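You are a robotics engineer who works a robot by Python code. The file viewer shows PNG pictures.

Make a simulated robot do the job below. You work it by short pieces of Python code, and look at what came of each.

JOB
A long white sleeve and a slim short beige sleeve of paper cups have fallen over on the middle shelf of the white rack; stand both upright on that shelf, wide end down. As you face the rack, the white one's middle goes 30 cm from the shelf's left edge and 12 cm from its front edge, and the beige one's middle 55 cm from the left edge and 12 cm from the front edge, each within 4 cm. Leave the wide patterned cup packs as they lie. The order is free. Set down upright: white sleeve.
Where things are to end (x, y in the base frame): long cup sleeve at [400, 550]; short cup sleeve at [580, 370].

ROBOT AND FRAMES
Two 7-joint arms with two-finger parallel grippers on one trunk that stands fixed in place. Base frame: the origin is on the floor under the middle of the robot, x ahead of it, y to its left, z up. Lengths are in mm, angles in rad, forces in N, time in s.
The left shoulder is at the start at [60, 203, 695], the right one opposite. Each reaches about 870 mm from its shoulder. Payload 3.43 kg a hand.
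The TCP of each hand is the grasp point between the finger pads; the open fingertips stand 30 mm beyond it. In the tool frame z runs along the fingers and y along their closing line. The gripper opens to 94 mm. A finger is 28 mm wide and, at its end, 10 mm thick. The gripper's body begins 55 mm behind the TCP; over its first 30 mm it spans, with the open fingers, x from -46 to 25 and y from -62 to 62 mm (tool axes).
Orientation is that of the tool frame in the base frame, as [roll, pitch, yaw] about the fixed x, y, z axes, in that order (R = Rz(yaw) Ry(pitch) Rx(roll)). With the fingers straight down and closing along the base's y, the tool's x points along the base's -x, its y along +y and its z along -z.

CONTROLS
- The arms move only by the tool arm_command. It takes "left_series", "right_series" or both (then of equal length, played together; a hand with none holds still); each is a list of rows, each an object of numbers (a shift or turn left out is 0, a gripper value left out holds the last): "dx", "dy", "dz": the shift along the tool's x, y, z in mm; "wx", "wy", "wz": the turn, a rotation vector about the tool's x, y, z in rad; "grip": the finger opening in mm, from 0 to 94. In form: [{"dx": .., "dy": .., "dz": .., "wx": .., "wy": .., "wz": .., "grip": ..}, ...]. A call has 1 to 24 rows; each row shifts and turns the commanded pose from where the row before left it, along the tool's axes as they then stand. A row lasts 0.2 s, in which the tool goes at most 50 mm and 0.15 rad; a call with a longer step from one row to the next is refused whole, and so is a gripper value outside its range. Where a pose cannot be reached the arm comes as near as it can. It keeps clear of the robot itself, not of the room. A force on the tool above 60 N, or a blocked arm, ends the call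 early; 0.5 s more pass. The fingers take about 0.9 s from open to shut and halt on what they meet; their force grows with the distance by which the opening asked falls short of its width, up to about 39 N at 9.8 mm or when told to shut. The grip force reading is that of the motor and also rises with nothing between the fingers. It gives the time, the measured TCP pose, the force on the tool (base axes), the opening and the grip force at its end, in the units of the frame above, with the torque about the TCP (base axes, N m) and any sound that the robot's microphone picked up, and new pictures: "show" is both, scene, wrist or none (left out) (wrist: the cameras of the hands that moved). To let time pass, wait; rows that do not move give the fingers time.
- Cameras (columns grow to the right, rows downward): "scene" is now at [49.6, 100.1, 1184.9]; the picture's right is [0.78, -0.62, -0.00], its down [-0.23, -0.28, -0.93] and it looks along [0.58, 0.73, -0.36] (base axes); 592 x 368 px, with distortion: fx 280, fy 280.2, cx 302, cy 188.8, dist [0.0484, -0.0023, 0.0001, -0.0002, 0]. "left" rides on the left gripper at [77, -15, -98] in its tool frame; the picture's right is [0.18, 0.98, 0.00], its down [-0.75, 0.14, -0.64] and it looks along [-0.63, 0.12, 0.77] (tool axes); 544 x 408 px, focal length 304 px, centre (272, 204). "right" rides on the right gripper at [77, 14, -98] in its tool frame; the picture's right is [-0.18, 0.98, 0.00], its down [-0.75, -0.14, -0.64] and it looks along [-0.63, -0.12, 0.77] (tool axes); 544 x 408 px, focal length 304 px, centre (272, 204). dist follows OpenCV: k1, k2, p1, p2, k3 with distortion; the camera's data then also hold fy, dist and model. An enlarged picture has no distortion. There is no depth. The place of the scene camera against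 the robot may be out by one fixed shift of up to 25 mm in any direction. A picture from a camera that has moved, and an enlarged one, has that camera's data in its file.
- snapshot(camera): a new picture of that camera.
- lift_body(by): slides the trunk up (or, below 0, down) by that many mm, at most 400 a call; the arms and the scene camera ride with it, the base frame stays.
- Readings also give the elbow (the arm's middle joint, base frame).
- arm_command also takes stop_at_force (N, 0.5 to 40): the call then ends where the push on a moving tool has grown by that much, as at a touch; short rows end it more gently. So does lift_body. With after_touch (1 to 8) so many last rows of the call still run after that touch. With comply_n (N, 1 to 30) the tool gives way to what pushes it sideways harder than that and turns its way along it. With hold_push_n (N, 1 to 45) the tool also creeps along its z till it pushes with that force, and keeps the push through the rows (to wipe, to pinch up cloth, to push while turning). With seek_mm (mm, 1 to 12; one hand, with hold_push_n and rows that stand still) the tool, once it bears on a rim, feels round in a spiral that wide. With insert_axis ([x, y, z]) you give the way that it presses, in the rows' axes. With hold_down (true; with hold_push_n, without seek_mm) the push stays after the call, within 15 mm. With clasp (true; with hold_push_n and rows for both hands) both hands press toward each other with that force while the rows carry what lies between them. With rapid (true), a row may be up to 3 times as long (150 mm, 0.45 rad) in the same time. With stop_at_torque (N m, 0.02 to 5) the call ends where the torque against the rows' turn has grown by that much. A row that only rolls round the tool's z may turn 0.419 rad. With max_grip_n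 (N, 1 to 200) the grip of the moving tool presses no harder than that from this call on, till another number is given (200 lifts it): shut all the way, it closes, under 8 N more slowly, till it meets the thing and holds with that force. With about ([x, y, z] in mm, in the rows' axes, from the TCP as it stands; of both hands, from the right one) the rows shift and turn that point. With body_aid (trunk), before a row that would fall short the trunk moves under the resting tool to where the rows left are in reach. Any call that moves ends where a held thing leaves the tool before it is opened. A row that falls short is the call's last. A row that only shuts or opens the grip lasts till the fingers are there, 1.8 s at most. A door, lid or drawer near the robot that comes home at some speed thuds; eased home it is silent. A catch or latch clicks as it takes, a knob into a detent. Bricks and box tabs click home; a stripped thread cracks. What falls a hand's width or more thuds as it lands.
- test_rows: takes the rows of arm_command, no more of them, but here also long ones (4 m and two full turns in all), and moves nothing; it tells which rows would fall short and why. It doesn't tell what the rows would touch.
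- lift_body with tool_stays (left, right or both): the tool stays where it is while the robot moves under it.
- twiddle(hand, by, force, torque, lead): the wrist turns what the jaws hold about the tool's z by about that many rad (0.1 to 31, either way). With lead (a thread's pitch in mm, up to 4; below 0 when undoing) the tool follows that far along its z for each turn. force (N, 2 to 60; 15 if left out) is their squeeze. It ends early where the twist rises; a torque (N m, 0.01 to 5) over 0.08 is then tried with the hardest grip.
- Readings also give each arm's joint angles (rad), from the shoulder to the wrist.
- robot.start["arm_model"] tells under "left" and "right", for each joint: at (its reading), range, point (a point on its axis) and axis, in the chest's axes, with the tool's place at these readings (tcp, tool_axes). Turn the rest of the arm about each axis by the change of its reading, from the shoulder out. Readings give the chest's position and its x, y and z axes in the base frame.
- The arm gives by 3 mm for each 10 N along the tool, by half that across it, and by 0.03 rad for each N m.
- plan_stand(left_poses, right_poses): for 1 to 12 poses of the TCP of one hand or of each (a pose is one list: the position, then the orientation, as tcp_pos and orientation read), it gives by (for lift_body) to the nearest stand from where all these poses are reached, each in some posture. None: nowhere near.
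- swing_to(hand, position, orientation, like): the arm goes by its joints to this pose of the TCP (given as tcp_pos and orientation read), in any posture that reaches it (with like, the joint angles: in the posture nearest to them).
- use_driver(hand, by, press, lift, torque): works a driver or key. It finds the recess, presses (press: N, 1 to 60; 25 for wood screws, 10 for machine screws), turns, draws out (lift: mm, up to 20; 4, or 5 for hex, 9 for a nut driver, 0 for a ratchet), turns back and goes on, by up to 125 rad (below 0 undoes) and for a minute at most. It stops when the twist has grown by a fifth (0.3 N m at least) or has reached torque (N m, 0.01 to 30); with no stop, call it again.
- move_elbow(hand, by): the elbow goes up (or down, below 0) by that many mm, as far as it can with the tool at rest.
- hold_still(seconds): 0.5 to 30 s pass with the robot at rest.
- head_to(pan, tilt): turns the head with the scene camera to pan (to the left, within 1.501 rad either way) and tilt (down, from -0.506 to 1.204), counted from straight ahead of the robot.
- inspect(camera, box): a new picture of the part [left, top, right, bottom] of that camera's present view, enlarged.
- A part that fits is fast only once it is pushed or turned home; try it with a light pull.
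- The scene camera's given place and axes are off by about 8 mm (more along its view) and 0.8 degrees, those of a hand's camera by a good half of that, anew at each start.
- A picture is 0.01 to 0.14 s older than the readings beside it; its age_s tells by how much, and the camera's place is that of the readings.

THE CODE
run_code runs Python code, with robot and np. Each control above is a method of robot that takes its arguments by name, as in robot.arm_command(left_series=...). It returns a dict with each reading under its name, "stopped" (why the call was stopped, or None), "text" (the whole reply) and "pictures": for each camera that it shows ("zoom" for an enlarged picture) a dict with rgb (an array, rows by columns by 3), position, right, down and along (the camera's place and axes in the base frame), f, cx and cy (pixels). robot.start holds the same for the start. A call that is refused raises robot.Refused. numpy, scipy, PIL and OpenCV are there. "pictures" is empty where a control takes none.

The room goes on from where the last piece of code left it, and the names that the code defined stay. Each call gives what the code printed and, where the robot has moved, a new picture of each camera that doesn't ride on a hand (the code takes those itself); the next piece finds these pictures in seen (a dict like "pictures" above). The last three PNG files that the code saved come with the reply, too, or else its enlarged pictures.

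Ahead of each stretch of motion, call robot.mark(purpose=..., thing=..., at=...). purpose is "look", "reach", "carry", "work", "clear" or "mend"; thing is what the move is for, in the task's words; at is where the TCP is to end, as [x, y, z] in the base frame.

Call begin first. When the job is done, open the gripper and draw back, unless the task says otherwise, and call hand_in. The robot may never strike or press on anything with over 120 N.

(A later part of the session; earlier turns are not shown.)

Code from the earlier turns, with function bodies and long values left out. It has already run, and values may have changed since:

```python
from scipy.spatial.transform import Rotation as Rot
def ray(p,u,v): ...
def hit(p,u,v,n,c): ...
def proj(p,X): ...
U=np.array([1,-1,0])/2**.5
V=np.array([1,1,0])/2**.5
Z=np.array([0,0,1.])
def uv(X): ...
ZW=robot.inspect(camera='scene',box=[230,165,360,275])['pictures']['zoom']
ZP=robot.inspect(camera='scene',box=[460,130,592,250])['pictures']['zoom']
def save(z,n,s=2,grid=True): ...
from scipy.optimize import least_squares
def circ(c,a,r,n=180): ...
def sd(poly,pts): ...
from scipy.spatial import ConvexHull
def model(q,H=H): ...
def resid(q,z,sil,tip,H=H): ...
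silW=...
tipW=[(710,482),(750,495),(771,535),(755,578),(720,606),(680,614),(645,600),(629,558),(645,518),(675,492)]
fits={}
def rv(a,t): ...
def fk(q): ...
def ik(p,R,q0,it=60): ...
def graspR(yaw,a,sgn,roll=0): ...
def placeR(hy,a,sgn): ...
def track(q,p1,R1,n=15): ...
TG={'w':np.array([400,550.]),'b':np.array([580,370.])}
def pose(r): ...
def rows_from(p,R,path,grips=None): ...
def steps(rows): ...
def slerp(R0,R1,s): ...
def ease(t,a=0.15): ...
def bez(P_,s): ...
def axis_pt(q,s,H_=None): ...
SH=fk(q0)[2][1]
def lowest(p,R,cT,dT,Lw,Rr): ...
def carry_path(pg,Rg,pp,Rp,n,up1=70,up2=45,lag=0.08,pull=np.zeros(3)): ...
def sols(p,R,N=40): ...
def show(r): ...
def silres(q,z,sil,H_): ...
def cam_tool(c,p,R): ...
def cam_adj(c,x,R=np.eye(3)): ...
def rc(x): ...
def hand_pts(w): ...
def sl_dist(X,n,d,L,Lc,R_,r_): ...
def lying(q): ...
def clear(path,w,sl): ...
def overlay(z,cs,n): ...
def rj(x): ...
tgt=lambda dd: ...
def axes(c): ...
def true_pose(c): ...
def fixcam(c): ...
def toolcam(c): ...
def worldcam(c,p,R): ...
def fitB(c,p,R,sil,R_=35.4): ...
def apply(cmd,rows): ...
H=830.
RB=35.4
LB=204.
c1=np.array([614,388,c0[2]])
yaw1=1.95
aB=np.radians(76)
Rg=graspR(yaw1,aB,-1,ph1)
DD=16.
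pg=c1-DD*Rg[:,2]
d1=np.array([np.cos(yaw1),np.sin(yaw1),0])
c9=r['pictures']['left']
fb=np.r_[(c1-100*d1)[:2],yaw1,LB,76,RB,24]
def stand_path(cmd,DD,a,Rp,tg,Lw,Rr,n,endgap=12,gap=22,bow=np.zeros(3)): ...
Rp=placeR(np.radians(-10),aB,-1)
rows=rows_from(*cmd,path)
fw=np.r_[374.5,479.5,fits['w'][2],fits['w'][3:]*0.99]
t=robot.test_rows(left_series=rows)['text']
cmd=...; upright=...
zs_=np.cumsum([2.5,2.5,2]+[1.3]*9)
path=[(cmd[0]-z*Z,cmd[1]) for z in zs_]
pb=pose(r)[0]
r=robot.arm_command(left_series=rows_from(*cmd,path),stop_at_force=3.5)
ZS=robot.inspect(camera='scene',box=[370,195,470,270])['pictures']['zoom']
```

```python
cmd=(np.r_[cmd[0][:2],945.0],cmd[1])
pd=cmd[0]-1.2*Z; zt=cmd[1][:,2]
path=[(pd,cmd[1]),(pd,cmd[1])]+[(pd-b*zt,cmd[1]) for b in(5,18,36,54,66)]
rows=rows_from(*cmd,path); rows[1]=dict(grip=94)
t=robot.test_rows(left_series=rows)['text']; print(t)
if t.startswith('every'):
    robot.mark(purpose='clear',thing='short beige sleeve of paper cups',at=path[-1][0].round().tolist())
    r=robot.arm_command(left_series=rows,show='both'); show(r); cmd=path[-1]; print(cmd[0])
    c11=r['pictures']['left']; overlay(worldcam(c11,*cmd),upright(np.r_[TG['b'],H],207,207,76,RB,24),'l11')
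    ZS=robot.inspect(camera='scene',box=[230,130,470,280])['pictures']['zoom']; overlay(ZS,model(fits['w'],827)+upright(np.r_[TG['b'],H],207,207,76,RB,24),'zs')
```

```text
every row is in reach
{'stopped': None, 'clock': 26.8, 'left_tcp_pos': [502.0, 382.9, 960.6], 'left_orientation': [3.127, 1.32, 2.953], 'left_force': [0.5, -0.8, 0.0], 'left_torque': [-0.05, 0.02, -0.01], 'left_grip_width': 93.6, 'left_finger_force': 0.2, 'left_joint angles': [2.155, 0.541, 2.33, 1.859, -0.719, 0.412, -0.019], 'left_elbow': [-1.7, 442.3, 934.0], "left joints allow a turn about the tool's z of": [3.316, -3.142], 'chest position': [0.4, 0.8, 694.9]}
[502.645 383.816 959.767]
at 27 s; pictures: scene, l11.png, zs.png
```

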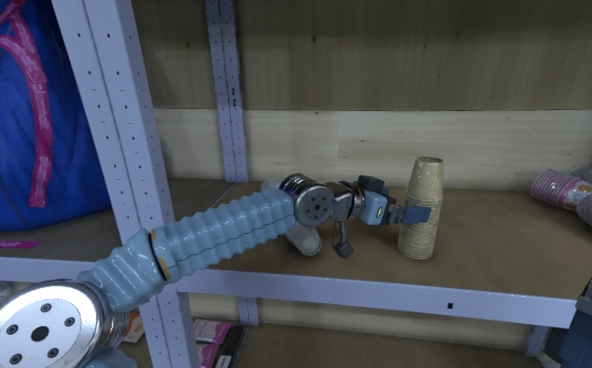

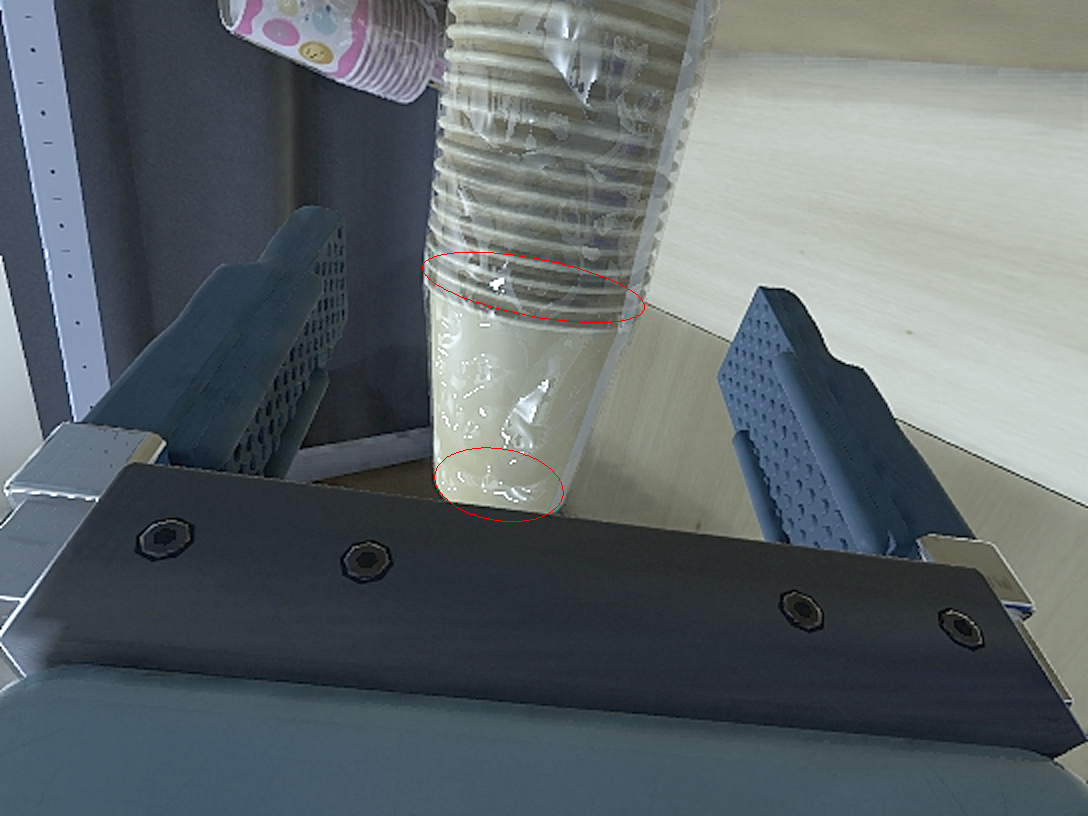

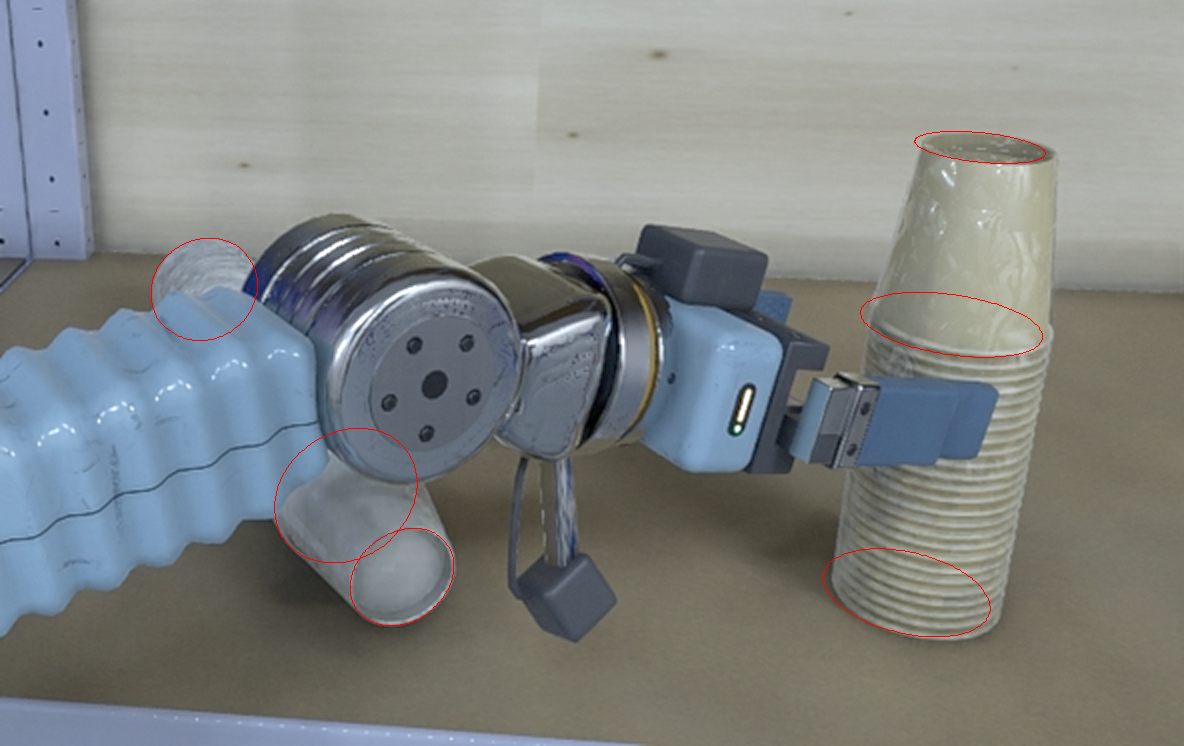

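```python
wc=worldcam(c11,*cmd); post=hit(wc,20,50,V,560); print('right post',uv(post),'upper beam',[uv(hit(wc,x/2,y/2,U,post@U+15)) for x,y in[(305,447),(425,428)]])
s=least_squares(lambda q:resid(q,ZW,silW,tipW,830.),fits['w'],x_scale=[1,1,.01,1,1,1,1]); fw=s.x.copy(); fw[:2]+=-3*U[:2]; print(fw)
beige=(np.r_[TG['b'],H+207],-Z,207,76,RB,24)
aW=np.radians(70); sW=178; DW=13.
cw=axis_pt(fw,sW); Rg=graspR(fw[2],aW,-1); pg=cw-DW*Rg[:,2]; pre=cw-88*Rg[:,2]
print(pg,pre,np.degrees(Rot.from_matrix(Rg@cmd[1].T).magnitude()))
n=20
path=[(bez([cmd[0],cmd[0]+np.array([-40,35,35]),pre+np.array([5,-50,45]),pre],ease(t)),slerp(cmd[1],Rg,ease(t))) for t in np.linspace(0,1,n+1)[1:]]
rows=rows_from(*cmd,path); print(steps(rows),[round(np.linalg.norm(p-205*R[:,2]-SH)) for p,R in path])
print(clear(path,94,lying(fw))); print(clear(path,94,beige)[0]); print([uv(p-205*R[:,2]).round() for p,R in path[::3]])
print(robot.test_rows(left_series=rows)['text'])
for hy in[0,12,25]:
    Rp=placeR(np.radians(hy),aW,-1); cp=stand_path((pg,Rg),DW,aW,Rp,TG['w'],fw[3]-sW,fw[5],12)
    print(hy,round(np.degrees(Rot.from_matrix(Rp@Rg.T).magnitude())),[round(np.linalg.norm(p-205*R[:,2]-SH)) for p,R in cp],max(round((p-205*R[:,2])[2]) for p,R in cp))
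    print(robot.test_rows(left_series=rows_from(*cmd,path[3::4]+[(pg,Rg)]+cp+[(cp[-1][0]-12*Z-70*Rp[:,2],Rp)]))['text'])
```

```text
right post [388.9 560.  949.3] upper beam [array([ 403.9,  687. , 1170.8]), array([ 403.9,  788.8, 1172.8])]
[371.731 480.812   1.237 350.     71.246  34.572  23.016]
[428.674 644.759 876.788] [420.258 620.527 947.265] 128.57133343806842
(20, np.float64(17.9), np.float64(0.132)) [457, 468, 487, 509, 532, 555, 577, 597, 616, 632, 647, 658, 667, 673, 676, 675, 671, 666, 661, 660]
[[ 64.1  54.9  41.8  36.9  47.7  55.8  69.7  82.9  68.2  54.4  42.5  34.2  29.6  30.6  30.2  30.   31.2  32.7  33.6  33.8]
 [ 55.4  61.   70.9  83.5  96.8 104.8 103.7 102.6 101.6 100.6  99.9  99.2  98.6  98.   95.7  92.5  89.3  86.5  84.9  84.3]]
[ 32.1  35.2  40.8  48.4  57.6  68.8  80.   91.9 104.4 117.4 130.5 142.7 154.  158.5 163.7 167.3 170.5 172.8 172.4 172.3]
[array([ -81.,  514., 1013.]), array([-108.,  542., 1059.]), array([-133.,  584., 1111.]), array([-145.,  623., 1150.]), array([-144.,  654., 1168.]), array([-130.,  671., 1163.]), array([-112.,  673., 1142.])]
left hand would fall short: row 13, 14, 16 (row 13: joint 6 at its end (1 is at the shoulder); short by 7.0 mm and 0.052 rad; another posture of the arm reaches the last pose; with body_aid the robot looks for a place from which the rows are in reach)
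0 132 [636, 652, 668, 678, 682, 679, 670, 652, 627, 595, 559, 542] 1169
left hand would fall short: row 4, 5, 9, 10, 11, 12, 13, 14, 15 (row 4: joint 6 at its end (1 is at the shoulder); short by 54.0 mm and 0.436 rad; another posture of the arm reaches the last pose; with body_aid the robot looks for a place from which the rows are in reach)
12 139 [636, 649, 661, 666, 666, 660, 648, 628, 602, 569, 533, 517] 1162
left hand would fall short: row 4, 5, 11 (row 4: joint 6 at its end (1 is at the shoulder); short by 54.0 mm and 0.436 rad; another posture of the arm reaches the last pose; with body_aid the robot looks for a place from which the rows are in reach)
25 148 [636, 646, 652, 653, 648, 639, 623, 602, 576, 544, 512, 497] 1154
left hand would fall short: row 4, 5 (row 4: joint 6 at its end (1 is at the shoulder); short by 54.0 mm and 0.436 rad; another posture of the arm reaches the last pose; with body_aid the robot looks for a place from which the rows are in reach)
at 27 s; pictures: scene
```

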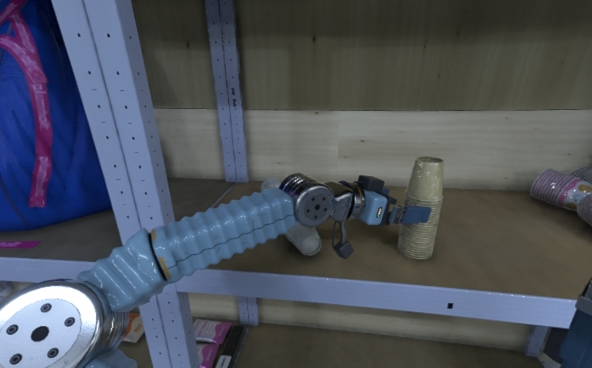

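```python
bp=hit(ZP,540,100,V,1060); print('back right post',uv(bp),'upper beam',[uv(hit(wc,x/2,y/2,U,bp@U+40)) for x,y in[(305,447),(425,428)]])
aW=np.radians(66); sW=175; DW=13.
cw=axis_pt(fw,sW); dW=np.array([np.cos(fw[2]),np.sin(fw[2]),0]); Rg=graspR(fw[2],aW,-1); pg=cw-DW*Rg[:,2]; pre=cw-80*Rg[:,2]-8*dW
def lean(R,k): return rv(U,k)@R     # turns the fingers toward +V
def reach_path(k,n):
    return [(bez([cmd[0],cmd[0]+np.array([-45,30,35]),pre+np.array([0,-65,35]),pre],ease(t)),lean(slerp(cmd[1],Rg,ease(t)),k*np.sin(np.pi*ease(t)))) for t in np.linspace(0,1,n+1)[1:]]
def stand_path(cmd,DD,a,Rp,tg,Lw,Rr,n,endgap=12,gap=22,k=0,bow=np.zeros(3)):
    cT=np.array([0,0,DD]); dT=np.array([np.sin(a),0,np.cos(a)]); c0=cmd[0]+cmd[1]@cT; out=[]
    for t in np.linspace(0,1,n+1)[1:]:
        s=ease(t,.15); s=1-(1-s)**1.5; sr=ease((t-.04)/.96,.1); R=lean(slerp(cmd[1],Rp,sr),k*np.sin(np.pi*sr)); dz=(R@dT)[2]
        g=gap*np.sin(min(1,t/.18)*np.pi/2)**2+(endgap-gap)*max(0,(t-.7)/.3)**2
        c=c0+(np.r_[tg,0]-c0)*s+bow*np.sin(np.pi*s); c[2]=c0[2]-Rr+g+Lw*abs(dz)+Rr*np.sqrt(max(0,1-dz*dz))
        out.append((c-R@cT,R))
    return out
for k in[0,0.1,0.2]:
    path=reach_path(k,20); rows=rows_from(*cmd,path); print(k,steps(rows),[round(np.linalg.norm(p-205*R[:,2]-SH)) for p,R in path])
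    print(clear(path,94,lying(fw)).min(1),clear(path,94,beige)[0].min(),robot.test_rows(left_series=rows_from(*cmd,path+[(pg,Rg)]))['text'])
path=reach_path(0.1,20); print(clear([(pg,Rg)],94,lying(fw)), (pg+Rg@np.array([-47,0,-60]))[2]-H-2*fw[5])
for hy in[5,15,25]:
    Rp=placeR(np.radians(hy),aW,-1); cp=stand_path((pg,Rg),DW,aW,Rp,TG['w'],fw[3]-sW,fw[5],12)
    print(hy,round(np.degrees(Rot.from_matrix(Rp@Rg.T).magnitude())),[round(np.linalg.norm(p-205*R[:,2]-SH)) for p,R in cp],max(round((p-205*R[:,2])[2]) for p,R in cp))
    print(robot.test_rows(left_series=rows_from(*cmd,path[1::2]+[(pg,Rg)]+cp+[(cp[-1][0]-12*Z-70*Rp[:,2],Rp)]))['text'])
```

```text
back right post [ 741.3 1060.   939.8] upper beam [array([ 781.3,  815.2, 1412.7]), array([ 781.3, 1012.3, 1416.7])]
0 (20, np.float64(16.9), np.float64(0.134)) [457, 467, 485, 506, 527, 547, 566, 583, 599, 613, 625, 634, 641, 645, 646, 645, 642, 637, 633, 632]
[17.1 55.4] 32.2 every row is in reach
0.1 (20, np.float64(16.9), np.float64(0.139)) [457, 466, 481, 500, 519, 537, 554, 570, 585, 598, 609, 619, 626, 632, 635, 637, 636, 634, 632, 632]
[15.  55.1] 32.2 every row is in reach
0.2 (20, np.float64(16.9), np.float64(0.145)) [457, 465, 478, 495, 511, 527, 542, 556, 569, 582, 593, 602, 611, 618, 624, 629, 631, 632, 632, 632]
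[12.7 54.8] 32.3 every row is in reach
[[ 8.4]
 [13.3]] 13.000442142446616
5 135 [623, 641, 651, 659, 662, 660, 652, 638, 619, 593, 562, 545] 1176
left hand would fall short: row 24 (row 24: joint 1, 3 at its end (1 is at the shoulder); short by 37.0 mm and 0.0 rad; another posture of the arm reaches the last pose; with body_aid the robot looks for a place from which the rows are in reach)
15 141 [622, 637, 644, 648, 648, 644, 635, 620, 599, 573, 543, 527] 1170
left hand would fall short: row 24 (row 24: joint 1, 3 at its end (1 is at the shoulder); short by 60.0 mm and 0.0 rad; another posture of the arm reaches the last pose; with body_aid the robot looks for a place from which the rows are in reach)
25 148 [622, 633, 637, 637, 635, 628, 617, 601, 581, 556, 528, 513] 1163
left hand would fall short: row 23, 24 (row 23: joint 1, 3 at its end (1 is at the shoulder); short by 8.0 mm and 0.105 rad; another posture of the arm reaches the last pose; with body_aid the robot looks for a place from which the rows are in reach)
at 27 s; pictures: scene
```

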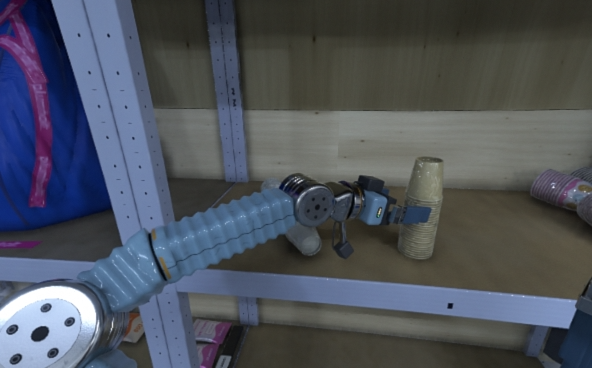

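```python
pre=cw-84*Rg[:,2]-6*dW
path=[(bez([cmd[0],cmd[0]+np.array([-45,30,40]),pre+np.array([0,-65,42]),pre],ease(t)),lean(slerp(cmd[1],Rg,ease(t)),0.04*np.sin(np.pi*ease(t)))) for t in np.linspace(0,1,21)[1:]]
rows=rows_from(*cmd,path); cl=clear(path,94,lying(fw)); print(steps(rows),cl,clear(path,94,beige)[0].min())
t=robot.test_rows(left_series=rows_from(*cmd,path+[(pg,Rg)]))['text']; print(t)
if t.startswith('every') and cl.min()>19:
    robot.mark(purpose='reach',thing='long white sleeve of paper cups',at=pg.round().tolist())
    r=robot.arm_command(left_series=rows,show='wrist'); show(r); cmd=path[-1]; print(cmd[0],Rot.from_matrix(pose(r)[1]@cmd[1].T).as_rotvec())
    c12=r['pictures']['left']
    overlay(worldcam(c12,*cmd),model(fw,H)+[circ(axis_pt(fw,s_),dW,fw[5]) for s_ in(130,175,220)],'l12')
```

```text
(20, np.float64(16.9), np.float64(0.136)) [[ 64.2  55.4  43.3  39.3  50.4  57.9  72.4  85.9  67.5  52.   39.8  31.   26.2  25.1  22.6  22.9  25.1  27.6  29.1  29.6]
 [ 55.4  61.2  71.3  84.   97.4 103.5 101.5  99.6  97.8  96.2  94.8  93.6  92.7  91.   87.7  84.7  81.9  79.8  78.6  78.2]] 32.2
every row is in reach
{'stopped': None, 'clock': 31.3, 'left_tcp_pos': [416.1, 609.3, 940.1], 'left_orientation': [-3.134, -0.42, 1.233], 'left_force': [0.1, -0.4, -0.2], 'left_torque': [-0.02, 0.01, 0.0], 'left_grip_width': 93.6, 'left_finger_force': 0.1, 'left_joint angles': [1.148, 0.382, 1.307, 0.819, -1.192, 1.806, -2.374], 'left_elbow': [145.3, 414.2, 951.4], "left joints allow a turn about the tool's z of": [0.524, -5.411], 'chest position': [0.6, 0.9, 695.2]}
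[415.97  608.183 941.31 ] [ 0.003  0.006 -0.   ]
at 31 s; pictures: scene, l12.png
```

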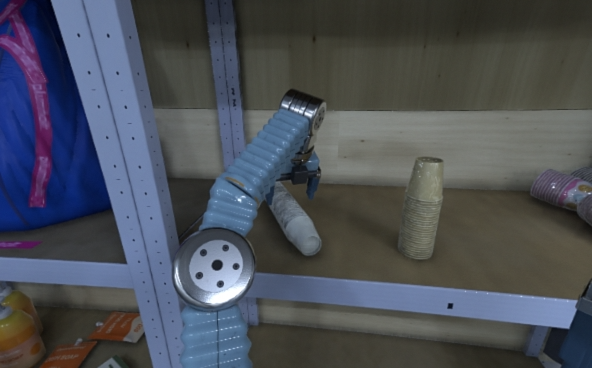

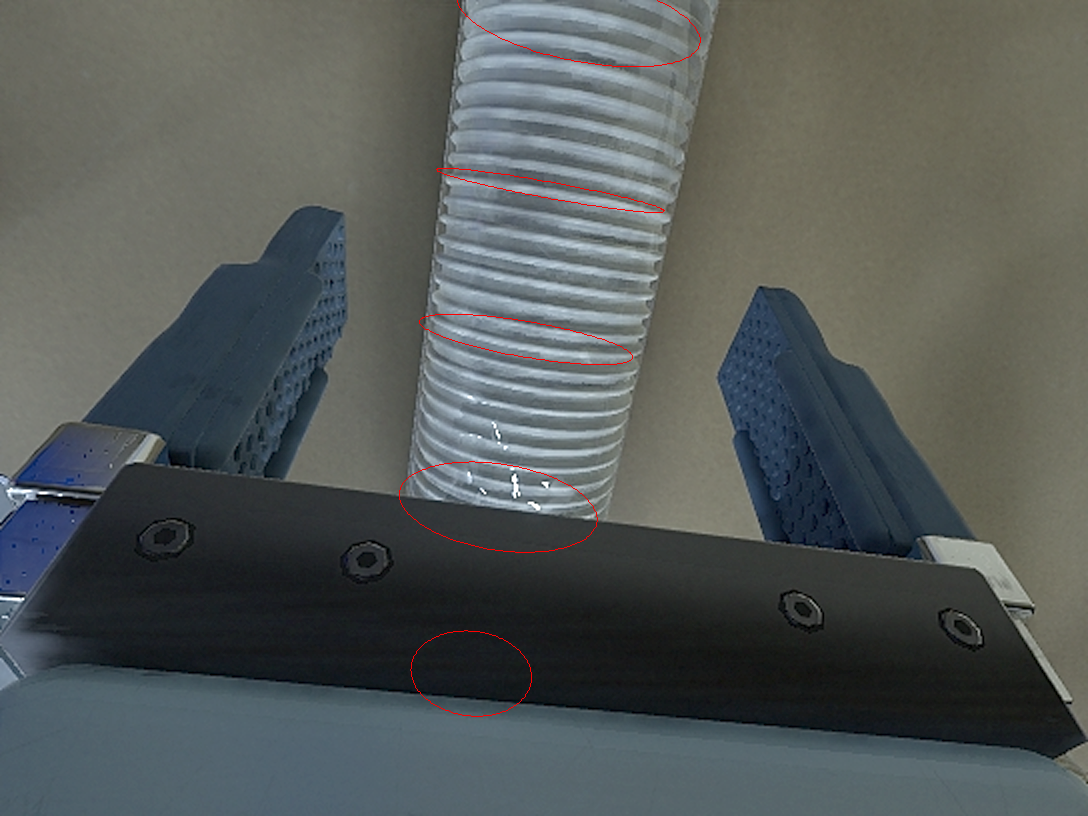

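```python
sil12=[(460,3),(450,100),(439,200),(428,300),(416,400),(407,485),(718,3),(698,100),(677,200),(654,310),(632,410),(611,515)]
def mk(x):
    c=axis_pt(fw,sW)[:2]+x[0]*cmd[1][:2,1]; y=fw[2]+x[1]
    return np.r_[c-sW*np.array([np.cos(y),np.sin(y)]),y,fw[3],fw[4],x[2],fw[6]]
s=least_squares(lambda x:silres(mk(x),worldcam(c12,*cmd),sil12,831),[0,0,35],x_scale=[1,.01,1]); print(s.x,s.fun.std())
fw2=mk(s.x); cw=axis_pt(fw2,sW,831); Rg=graspR(fw2[2],aW,-1); pg=cw-DW*Rg[:,2]; print(pg)
for hy in[-15,-8,0,8,15]:
  for k in[0,0.15]:
    Rp=placeR(np.radians(hy),aW,-1); cp=stand_path((pg,Rg),DW,aW,Rp,TG['w'],fw[3]-sW,fw2[5],19,k=k,endgap=18,gap=26)
    e=cp[-1][0]-18*Z; h=np.array([np.cos(np.radians(hy)),np.sin(np.radians(hy)),0])
    print(hy,k,max(round(np.linalg.norm(p-205*R[:,2]-SH)) for p,R in cp),uv(e-205*Rp[:,2]),uv(e-70*h-205*Rp[:,2]),robot.test_rows(left_series=rows_from(*cmd,[(pg,Rg)]+cp+[(e,Rp),(e-35*h,Rp),(e-70*h,Rp),(e-70*h-60*V,Rp)]))['text'][:150])
```

```text
[ 2.132  0.009 35.137] 0.21004438725694943
[429.47  640.416 878.013]
-15 0 692 [-278.5  572.2 1094.7] [-339.2  537.2 1094.7] left hand would fall short: row 6, 7, 8, 9, 10, 11, 12, 13, 14, 15, 16, 17, 18, 19, 20 (row 6: joint 6 at its end (1 is at the shoulder); short by 8.0
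-15 0.15 660 [-278.5  572.2 1094.7] [-339.2  537.2 1094.7] every row is in reach
-8 0 683 [-265.1  551.9 1094.7] [-321.   509.8 1094.7] left hand would fall short: row 7, 8, 9, 10, 11, 12, 13, 14, 15, 16, 17 (row 7: joint 6 at its end (1 is at the shoulder); short by 16.0 mm and 0.14 r
-8 0.15 649 [-265.1  551.9 1094.7] [-321.   509.8 1094.7] every row is in reach
0 0 672 [-246.9  530.9 1094.7] [-296.4  481.4 1094.7] left hand would fall short: row 8, 9, 10, 11, 12 (row 8: joint 6 at its end (1 is at the shoulder); short by 15.0 mm and 0.14 rad; another posture of 
0 0.15 637 [-246.9  530.9 1094.7] [-296.4  481.4 1094.7] every row is in reach
8 0 662 [-225.9  512.7 1094.7] [-268.   456.8 1094.7] every row is in reach
8 0.15 631 [-225.9  512.7 1094.7] [-268.   456.8 1094.7] every row is in reach
15 0 653 [-205.6  499.3 1094.7] [-240.6  438.7 1094.7] every row is in reach
15 0.15 629 [-205.6  499.3 1094.7] [-240.6  438.7 1094.7] every row is in reach
at 31 s; pictures: scene
```

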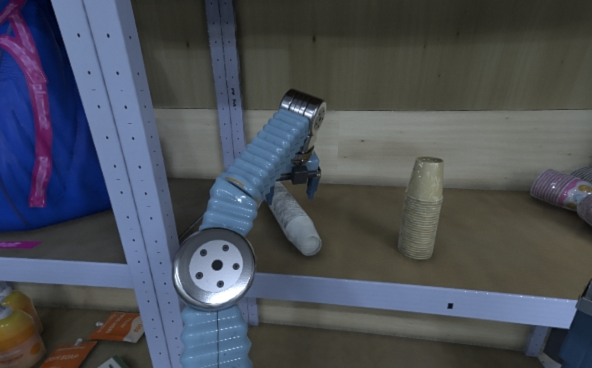

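```python
pg=pg+0.6*Z
path=[(bez([cmd[0],pg-45*Rg[:,2],pg],t*t*(3-2*t)),slerp(cmd[1],Rg,min(1,2*t))) for t in np.linspace(0,1,7)[1:]]
rows=rows_from(*cmd,path)+[dict(grip=0)]; print(steps(rows),clear(path,94,lying(fw2)))
r=robot.arm_command(left_series=rows,max_grip_n=24,show='wrist'); show(r); cmd=path[-1]; print(cmd[0],Rot.from_matrix(pose(r)[1]@cmd[1].T).as_rotvec())
c13=r['pictures']['left']; dW=np.array([np.cos(fw2[2]),np.sin(fw2[2]),0])
overlay(worldcam(c13,*cmd),[circ(axis_pt(fw2,s_,831),dW,fw2[5]) for s_ in(130,175,220)],'l13')
```

```text
(7, np.float64(18.3), np.float64(0.003)) [[24.8 19.8 14.1 11.7 11.8  9.5]
 [74.9 65.7 51.7 35.5 21.5 15.5]]
{'stopped': None, 'clock': 34.4, 'left_tcp_pos': [427.7, 640.2, 877.4], 'left_orientation': [-3.134, -0.42, 1.24], 'left_force': [0.4, 0.6, -0.2], 'left_torque': [0.01, -0.02, -0.03], 'left_grip_width': 70.9, 'left_finger_force': 21.3, 'left_joint angles': [1.292, 0.442, 1.342, 0.972, -1.18, 1.653, -2.307], 'left_elbow': [139.9, 436.5, 939.0], "left joints allow a turn about the tool's z of": [0.698, -5.411], 'chest position': [0.6, 1.1, 695.0]}
[429.47  640.416 878.613] [ 0.003  0.006 -0.002]
at 34 s; pictures: scene, l13.png
```

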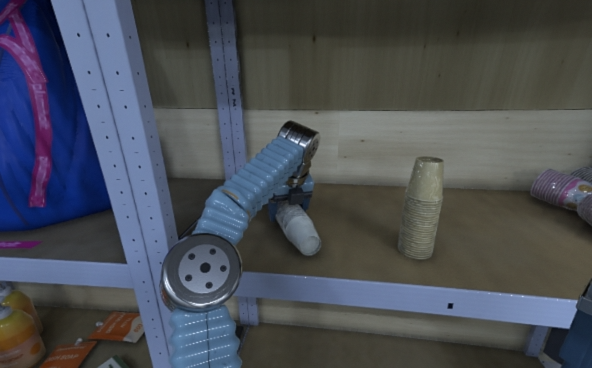

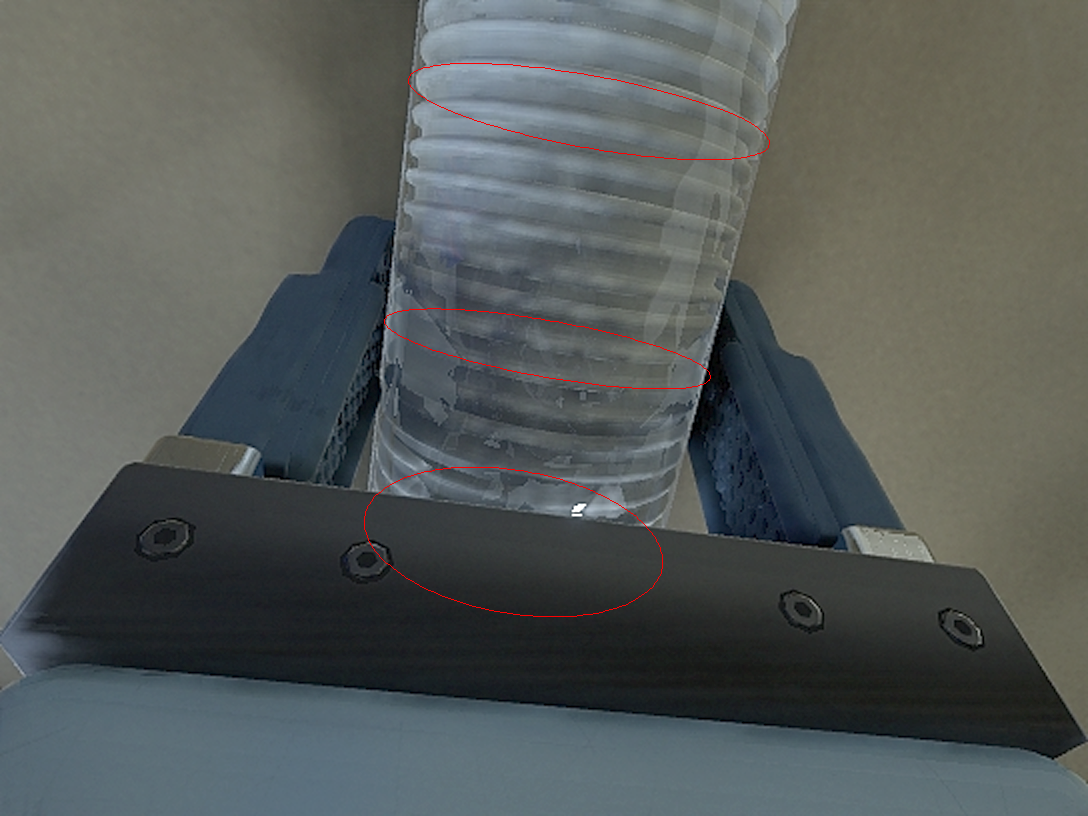

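```python
DW=13.6; RW=35.6; hy=np.radians(8); Rp=placeR(hy,aW,-1); h=np.array([np.cos(hy),np.sin(hy),0])
path=stand_path(cmd,DW,aW,Rp,TG['w']+[1,0],352-sW,RW,22,k=0.1,endgap=22,gap=30)
rows=rows_from(*cmd,path); dT=np.array([np.sin(aW),0,np.cos(aW)])
gapb=min(sl_dist(np.array([p+DW*R[:,2]+s_*(R@dT) for s_ in np.linspace(-180,190,20)]),*beige).min()-RW for p,R in path)
print(steps(rows),'gap to beige',gapb,[round((R@dT)[2],2) for p,R in path])
e=path[-1][0]-22*Z
t=robot.test_rows(left_series=rows_from(*cmd,path+[(e,Rp),(e-70*h,Rp)]))['text']; print(t)
if t.startswith('every') and gapb>40:
    robot.mark(purpose='carry',thing='long white sleeve of paper cups',at=e.round().tolist())
    r=robot.arm_command(left_series=rows,show='wrist'); show(r); cmd=path[-1]; print(cmd[0],Rot.from_matrix(pose(r)[1]@cmd[1].T).as_rotvec())
    c14=r['pictures']['left']; cc=cmd[0]+DW*cmd[1][:,2]
    overlay(worldcam(c14,*cmd),[circ(cc+z*Z,Z,fw2[5]) for z in(-45,0,45)],'l14')
    ZS=robot.inspect(camera='scene',box=[200,60,380,260])['pictures']['zoom']; overlay(ZS,upright(cc,sW,352,72,RW,23),'zs')
```

```text
(22, np.float64(17.2), np.float64(0.127)) gap to beige 99.09136020576284 [np.float64(-0.0), np.float64(-0.01), np.float64(-0.04), np.float64(-0.09), np.float64(-0.14), np.float64(-0.2), np.float64(-0.27), np.float64(-0.34), np.float64(-0.41), np.float64(-0.49), np.float64(-0.56), np.float64(-0.64), np.float64(-0.71), np.float64(-0.77), np.float64(-0.83), np.float64(-0.88), np.float64(-0.92), np.float64(-0.96), np.float64(-0.98), np.float64(-1.0), np.float64(-1.0), np.float64(-1.0)]
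every row is in reach
{'stopped': None, 'clock': 39.0, 'left_tcp_pos': [388.0, 548.7, 1036.5], 'left_orientation': [3.133, 1.153, -3.012], 'left_force': [0.0, 0.9, -2.1], 'left_torque': [0.02, 0.06, 0.01], 'left_grip_width': 70.5, 'left_finger_force': 19.7, 'left_joint angles': [2.215, 0.648, 2.508, 1.415, -0.878, 1.054, -0.028], 'left_elbow': [-32.4, 456.2, 914.0], "left joints allow a turn about the tool's z of": [2.967, -2.967], 'chest position': [0.2, 1.2, 695.0]}
[ 388.697  548.271 1035.12 ] [ 0.004 -0.001 -0.002]
at 39 s; pictures: scene, l14.png, zs.png
```

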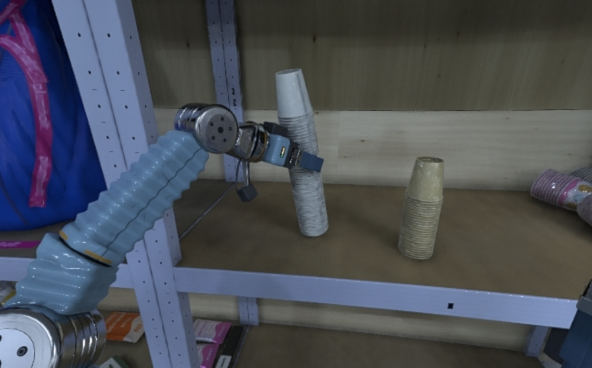

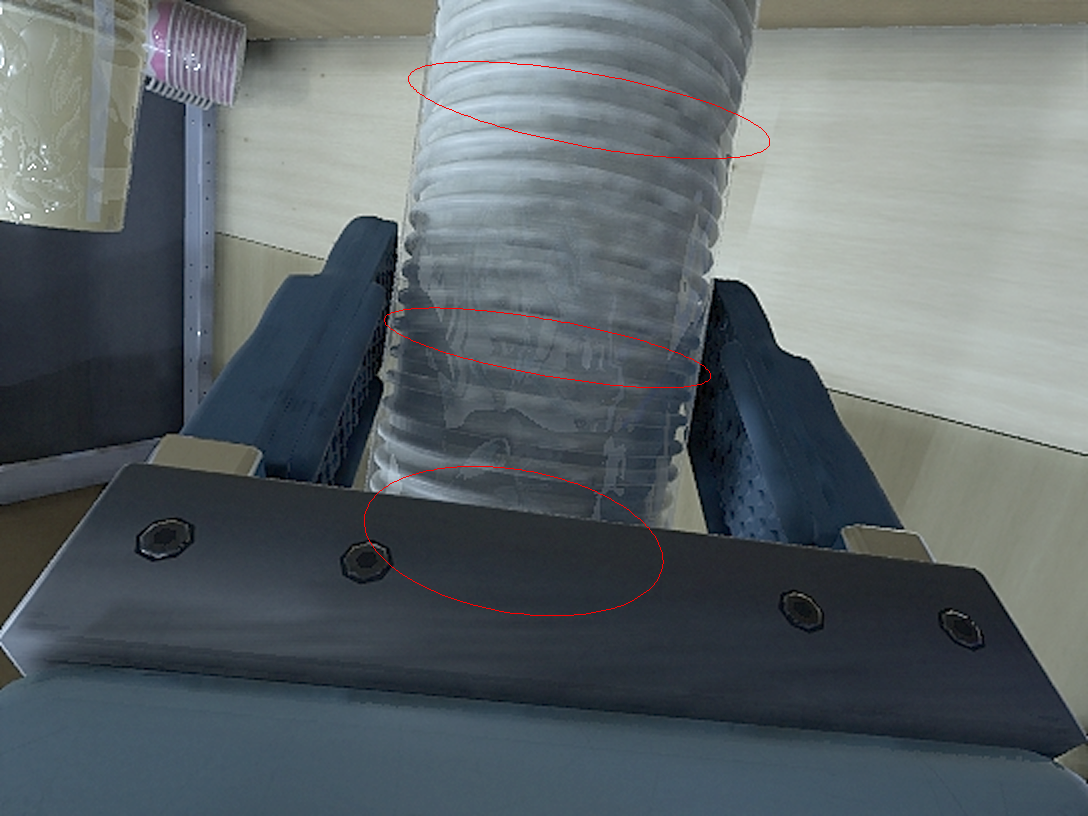

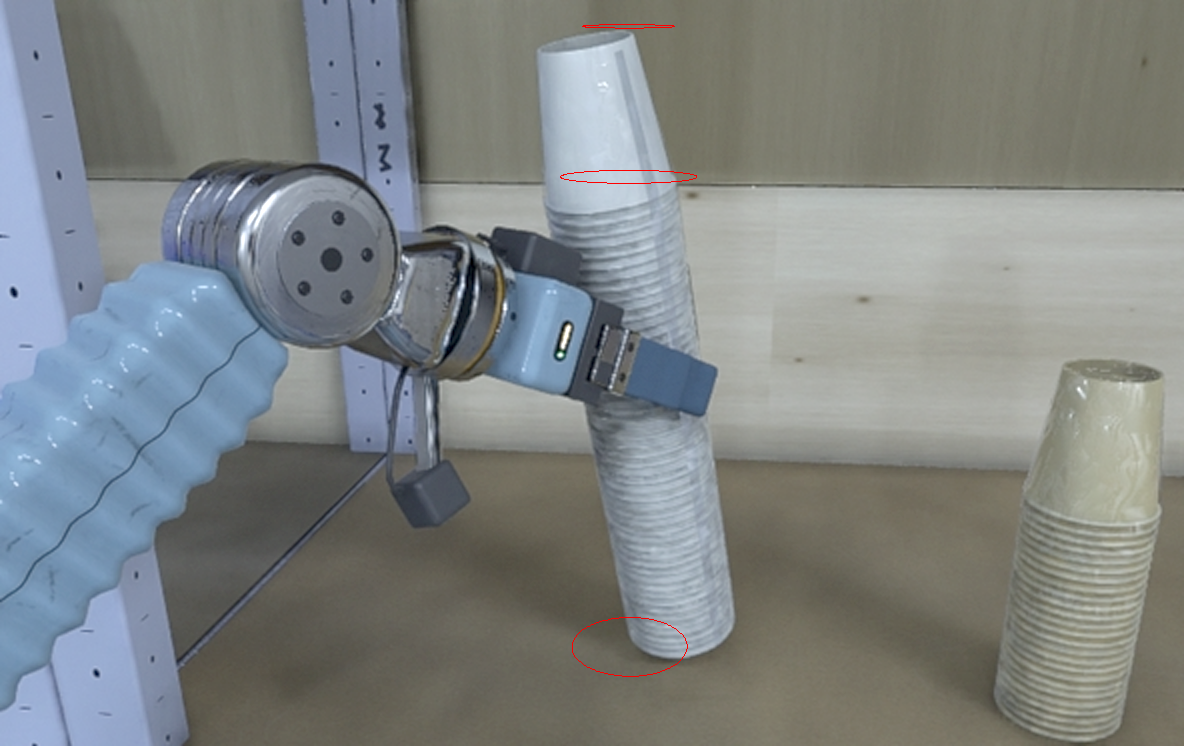

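```python
sil14=[(438,3),(422,100),(406,200),(391,300),(377,400),(366,482),(762,3),(743,100),(724,200),(706,300),(687,410),(669,520)]
sil13=[(418,3),(408,100),(397,200),(385,310),(376,400),(367,482),(799,3),(776,100),(752,200),(728,295),(695,420),(668,520)]
silS=[(538,50),(560,39),(600,30),(632,32),(541,130),(546,212),(565,310),(590,435),(610,535),(630,632),(645,651),(678,658),(715,649),(734,622),(722,520),(709,425),(692,290),(678,192),(655,110)]
def wmodel(p,R,a,dd,s_,L,Lc,R_,r_,y=0,b=0):
    d=R@np.array([np.sin(a),b,np.cos(a)]); c=p+R@np.array([0,y,dd])
    return [circ(c-s_*d,d,r_),circ(c+(Lc-s_)*d,d,R_),circ(c+(L-s_)*d,d,R_)]
def hullres(z,cs,sil):
    al=np.vstack([proj(z,c) for c in cs]); return sd(al[ConvexHull(al).vertices],np.array(sil)/2)
def cylres(x,c,sil,R_):
    d=np.array([np.sin(x[0]),x[3],np.cos(x[0])]); p=np.array([0,x[2],x[1]]); o=[]
    for u_,v_ in sil:
        oo,dd=ray(toolcam(c),u_/2,v_/2); n_=np.cross(dd,d); o.append(abs((p-oo)@n_)/np.linalg.norm(n_)-R_)
    return o
for c,sil in[(c13,sil13),(c14,sil14)]:
    s=least_squares(cylres,[1.1,13,0,0],args=(c,sil,35.3)); print('hand: a',np.degrees(s.x[0]),s.x[1:],s.fun.std())
s=least_squares(lambda x:hullres(ZS,wmodel(*cmd,*x),silS),[0.93,16,175,352,72,35,23],x_scale=[.01,1,1,1,1,1,1]); print('scene: a',np.degrees(s.x[0]),s.x[1:],s.fun.std())
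overlay(ZS,wmodel(*cmd,*s.x),'zs'); xs=s.x
```

```text
hand: a 65.73824275355153 [16.318 -0.242  0.006] 0.16231978630294247
hand: a 53.63978493904254 [25.804 -0.212  0.014] 0.21416728050034187
scene: a 53.189808202700405 [ 23.462 176.862 358.542  74.505  34.607  22.874] 0.2569904012203796
at 39 s; pictures: zs.png
```

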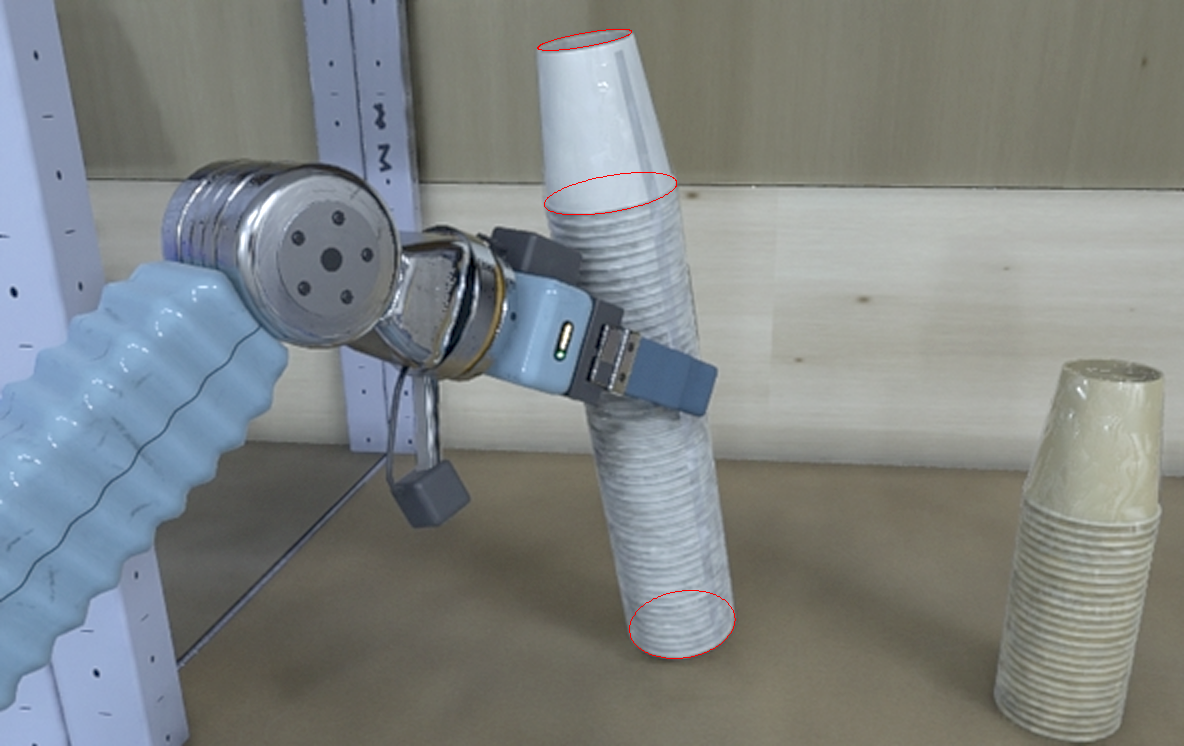

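```python
a2=np.radians(53.7); D2=24.; Rp=placeR(hy,a2,-1)
c0=cmd[0]+D2*cmd[1][:,2]; c1=np.r_[TG['w']+[0.5,0],c0[2]-2]
path=[]
for t in np.linspace(0,1,6)[1:]:
    s_=t*t*(3-2*t); R=slerp(cmd[1],Rp,s_); path.append((c0+(c1-c0)*s_-D2*R[:,2],R))
e=path[-1][0]-11*Z
t=robot.test_rows(left_series=rows_from(*cmd,path+[(e,Rp),(e-30*h,Rp),(e-65*h,Rp)]))['text']; print(t)
if t.startswith('every'):
    robot.mark(purpose='carry',thing='long white sleeve of paper cups',at=e.round().tolist())
    r=robot.arm_command(left_series=rows_from(*cmd,path),show='wrist'); show(r); cmd=path[-1]; print(cmd[0],Rot.from_matrix(pose(r)[1]@cmd[1].T).as_rotvec())
    c15=r['pictures']['left']
    overlay(worldcam(c15,*cmd),[circ(c1+z*Z,Z,35) for z in(-45,0,45)],'l15')
    ZS=robot.inspect(camera='scene',box=[200,60,380,260])['pictures']['zoom']; overlay(ZS,upright(c1,*xs[2:]),'zs')
```

```text
left hand would fall short: row 8 (row 8: joint 1, 3 at its end (1 is at the shoulder); short by 30.0 mm and 0.0 rad; another posture of the arm reaches the last pose; with body_aid the robot looks for a place from which the rows are in reach)
at 39 s; pictures: scene
```

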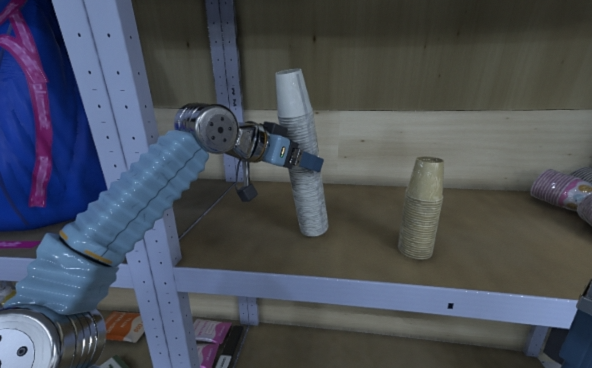

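```python
def corr(hy_):
    Rp=placeR(hy_,a2,-1); out=[]
    for t in np.linspace(0,1,6)[1:]:
        s_=t*t*(3-2*t); R=slerp(cmd[1],Rp,s_); out.append((c0+(c1-c0)*s_-D2*R[:,2],R))
    return out
for hd in[8,3,-3]:
    path=corr(np.radians(hd)); Rp=path[-1][1]; e=path[-1][0]-11*Z; hh=np.array([np.cos(np.radians(hd)),np.sin(np.radians(hd)),0])
    for up in[0,0.35,0.73]:
        ret=[(e+b*(-hh+up*Z),Rp) for b in(5,15,30,45,60,75,90)]
        print(hd,up,uv(ret[-1][0]-205*Rp[:,2]),robot.test_rows(left_series=rows_from(*cmd,path+[(e,Rp)]+ret))['text'][:140])
```

```text
8 0 [-270.9  452.8 1147.9] left hand would fall short: row 10, 11, 12, 13 (row 10: joint 1, 3 at its end (1 is at the shoulder); short by 10.0 mm and 0.0 rad; another 
8 0.35 [-270.9  452.8 1179.4] left hand would fall short: row 10, 11, 12, 13 (row 10: joint 1, 3 at its end (1 is at the shoulder); short by 9.0 mm and 0.0 rad; another p
8 0.73 [-270.9  452.8 1213.6] left hand would fall short: row 10, 11, 12, 13 (row 10: joint 1, 3 at its end (1 is at the shoulder); short by 7.0 mm and 0.0 rad; another p
3 0 [-289.4  468.1 1147.9] left hand would fall short: row 11, 12, 13 (row 11: joint 1, 3 at its end (1 is at the shoulder); short by 9.0 mm and 0.0 rad; another postu
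3 0.35 [-289.4  468.1 1179.4] left hand would fall short: row 11, 12, 13 (row 11: joint 1, 3 at its end (1 is at the shoulder); short by 6.0 mm and 0.0 rad; another postu
3 0.73 [-289.4  468.1 1213.6] left hand would fall short: row 12, 13 (row 12: joint 1, 3 at its end (1 is at the shoulder); short by 10.0 mm and 0.0 rad; another posture 
-3 0 [-309.7  488.4 1147.9] left hand would fall short: row 13 (row 13: joint 1, 3 at its end (1 is at the shoulder); short by 11.0 mm and 0.0 rad; another posture of t
-3 0.35 [-309.7  488.4 1179.4] every row is in reach
-3 0.73 [-309.7  488.4 1213.6] every row is in reach
at 39 s; pictures: scene
```

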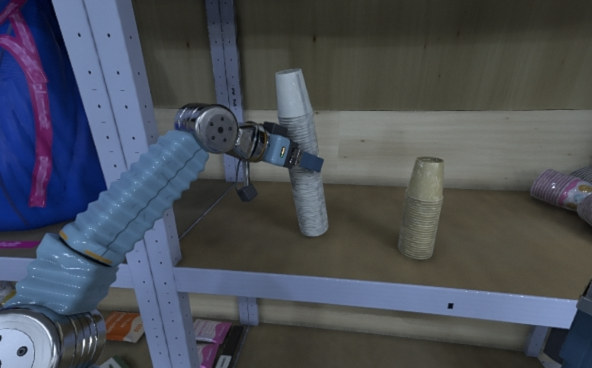

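```python
hy=np.radians(4); h=np.array([np.cos(hy),np.sin(hy),0])
def retreat(e,Rp,n=8,back=35,a_end=27):
    w=e-205*Rp[:,2]; out=[]
    for t in np.linspace(0,1,n+1)[1:]:
        s_=t*t*(3-2*t); R=placeR(hy,a2+(np.radians(a_end)-a2)*s_**1.4,-1); sb=1-(1-s_)**2
        out.append((w+sb*(-back*h+25*Z)+205*R[:,2],R))
    return out
path=corr(hy); Rp=path[-1][1]; e=path[-1][0]-11*Z; ret=retreat(e,Rp)
white=(np.r_[TG['w'],H+358],-Z,358,74,35.4,23)
print(clear([(e,Rp)]+ret,94,white),ret[-1][0])
t=robot.test_rows(left_series=rows_from(*cmd,path+[(e,Rp)]+ret))['text']; print(t)
if t.startswith('every'):
    robot.mark(purpose='carry',thing='long white sleeve of paper cups',at=e.round().tolist())
    r=robot.arm_command(left_series=rows_from(*cmd,path),show='wrist'); show(r); cmd=path[-1]; print(cmd[0],Rot.from_matrix(pose(r)[1]@cmd[1].T).as_rotvec())
    c15=r['pictures']['left']
    overlay(worldcam(c15,*cmd),[circ(c1+z*Z,Z,35) for z in(-45,0,45)],'l15')
    ZS=robot.inspect(camera='scene',box=[200,60,380,260])['pictures']['zoom']; overlay(ZS,upright(c1,*xs[2:]),'zs')
```

```text
[[ -0.1   3.2  11.6  14.8  25.1  40.6  57.   69.9  73.7]
 [166.9 168.6 168.5 164.7 156.8 146.7 136.9 129.8 127.2]] [274.319 541.177 990.273]
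every row is in reach
{'stopped': None, 'clock': 40.9, 'left_tcp_pos': [380.2, 548.5, 1036.9], 'left_orientation': [3.136, 0.936, -3.074], 'left_force': [-0.2, 0.5, -1.7], 'left_torque': [0.01, 0.02, 0.0], 'left_grip_width': 70.5, 'left_finger_force': 22.9, 'left_joint angles': [2.063, 0.541, 2.412, 1.155, -0.817, 1.381, -0.154], 'left_elbow': [6.5, 446.6, 933.8], "left joints allow a turn about the tool's z of": [2.967, -3.142], 'chest position': [0.3, 1.1, 694.5]}
[ 381.205  548.651 1037.567] [0.003 0.001 0.002]
at 41 s; pictures: scene, l15.png, zs.png
```

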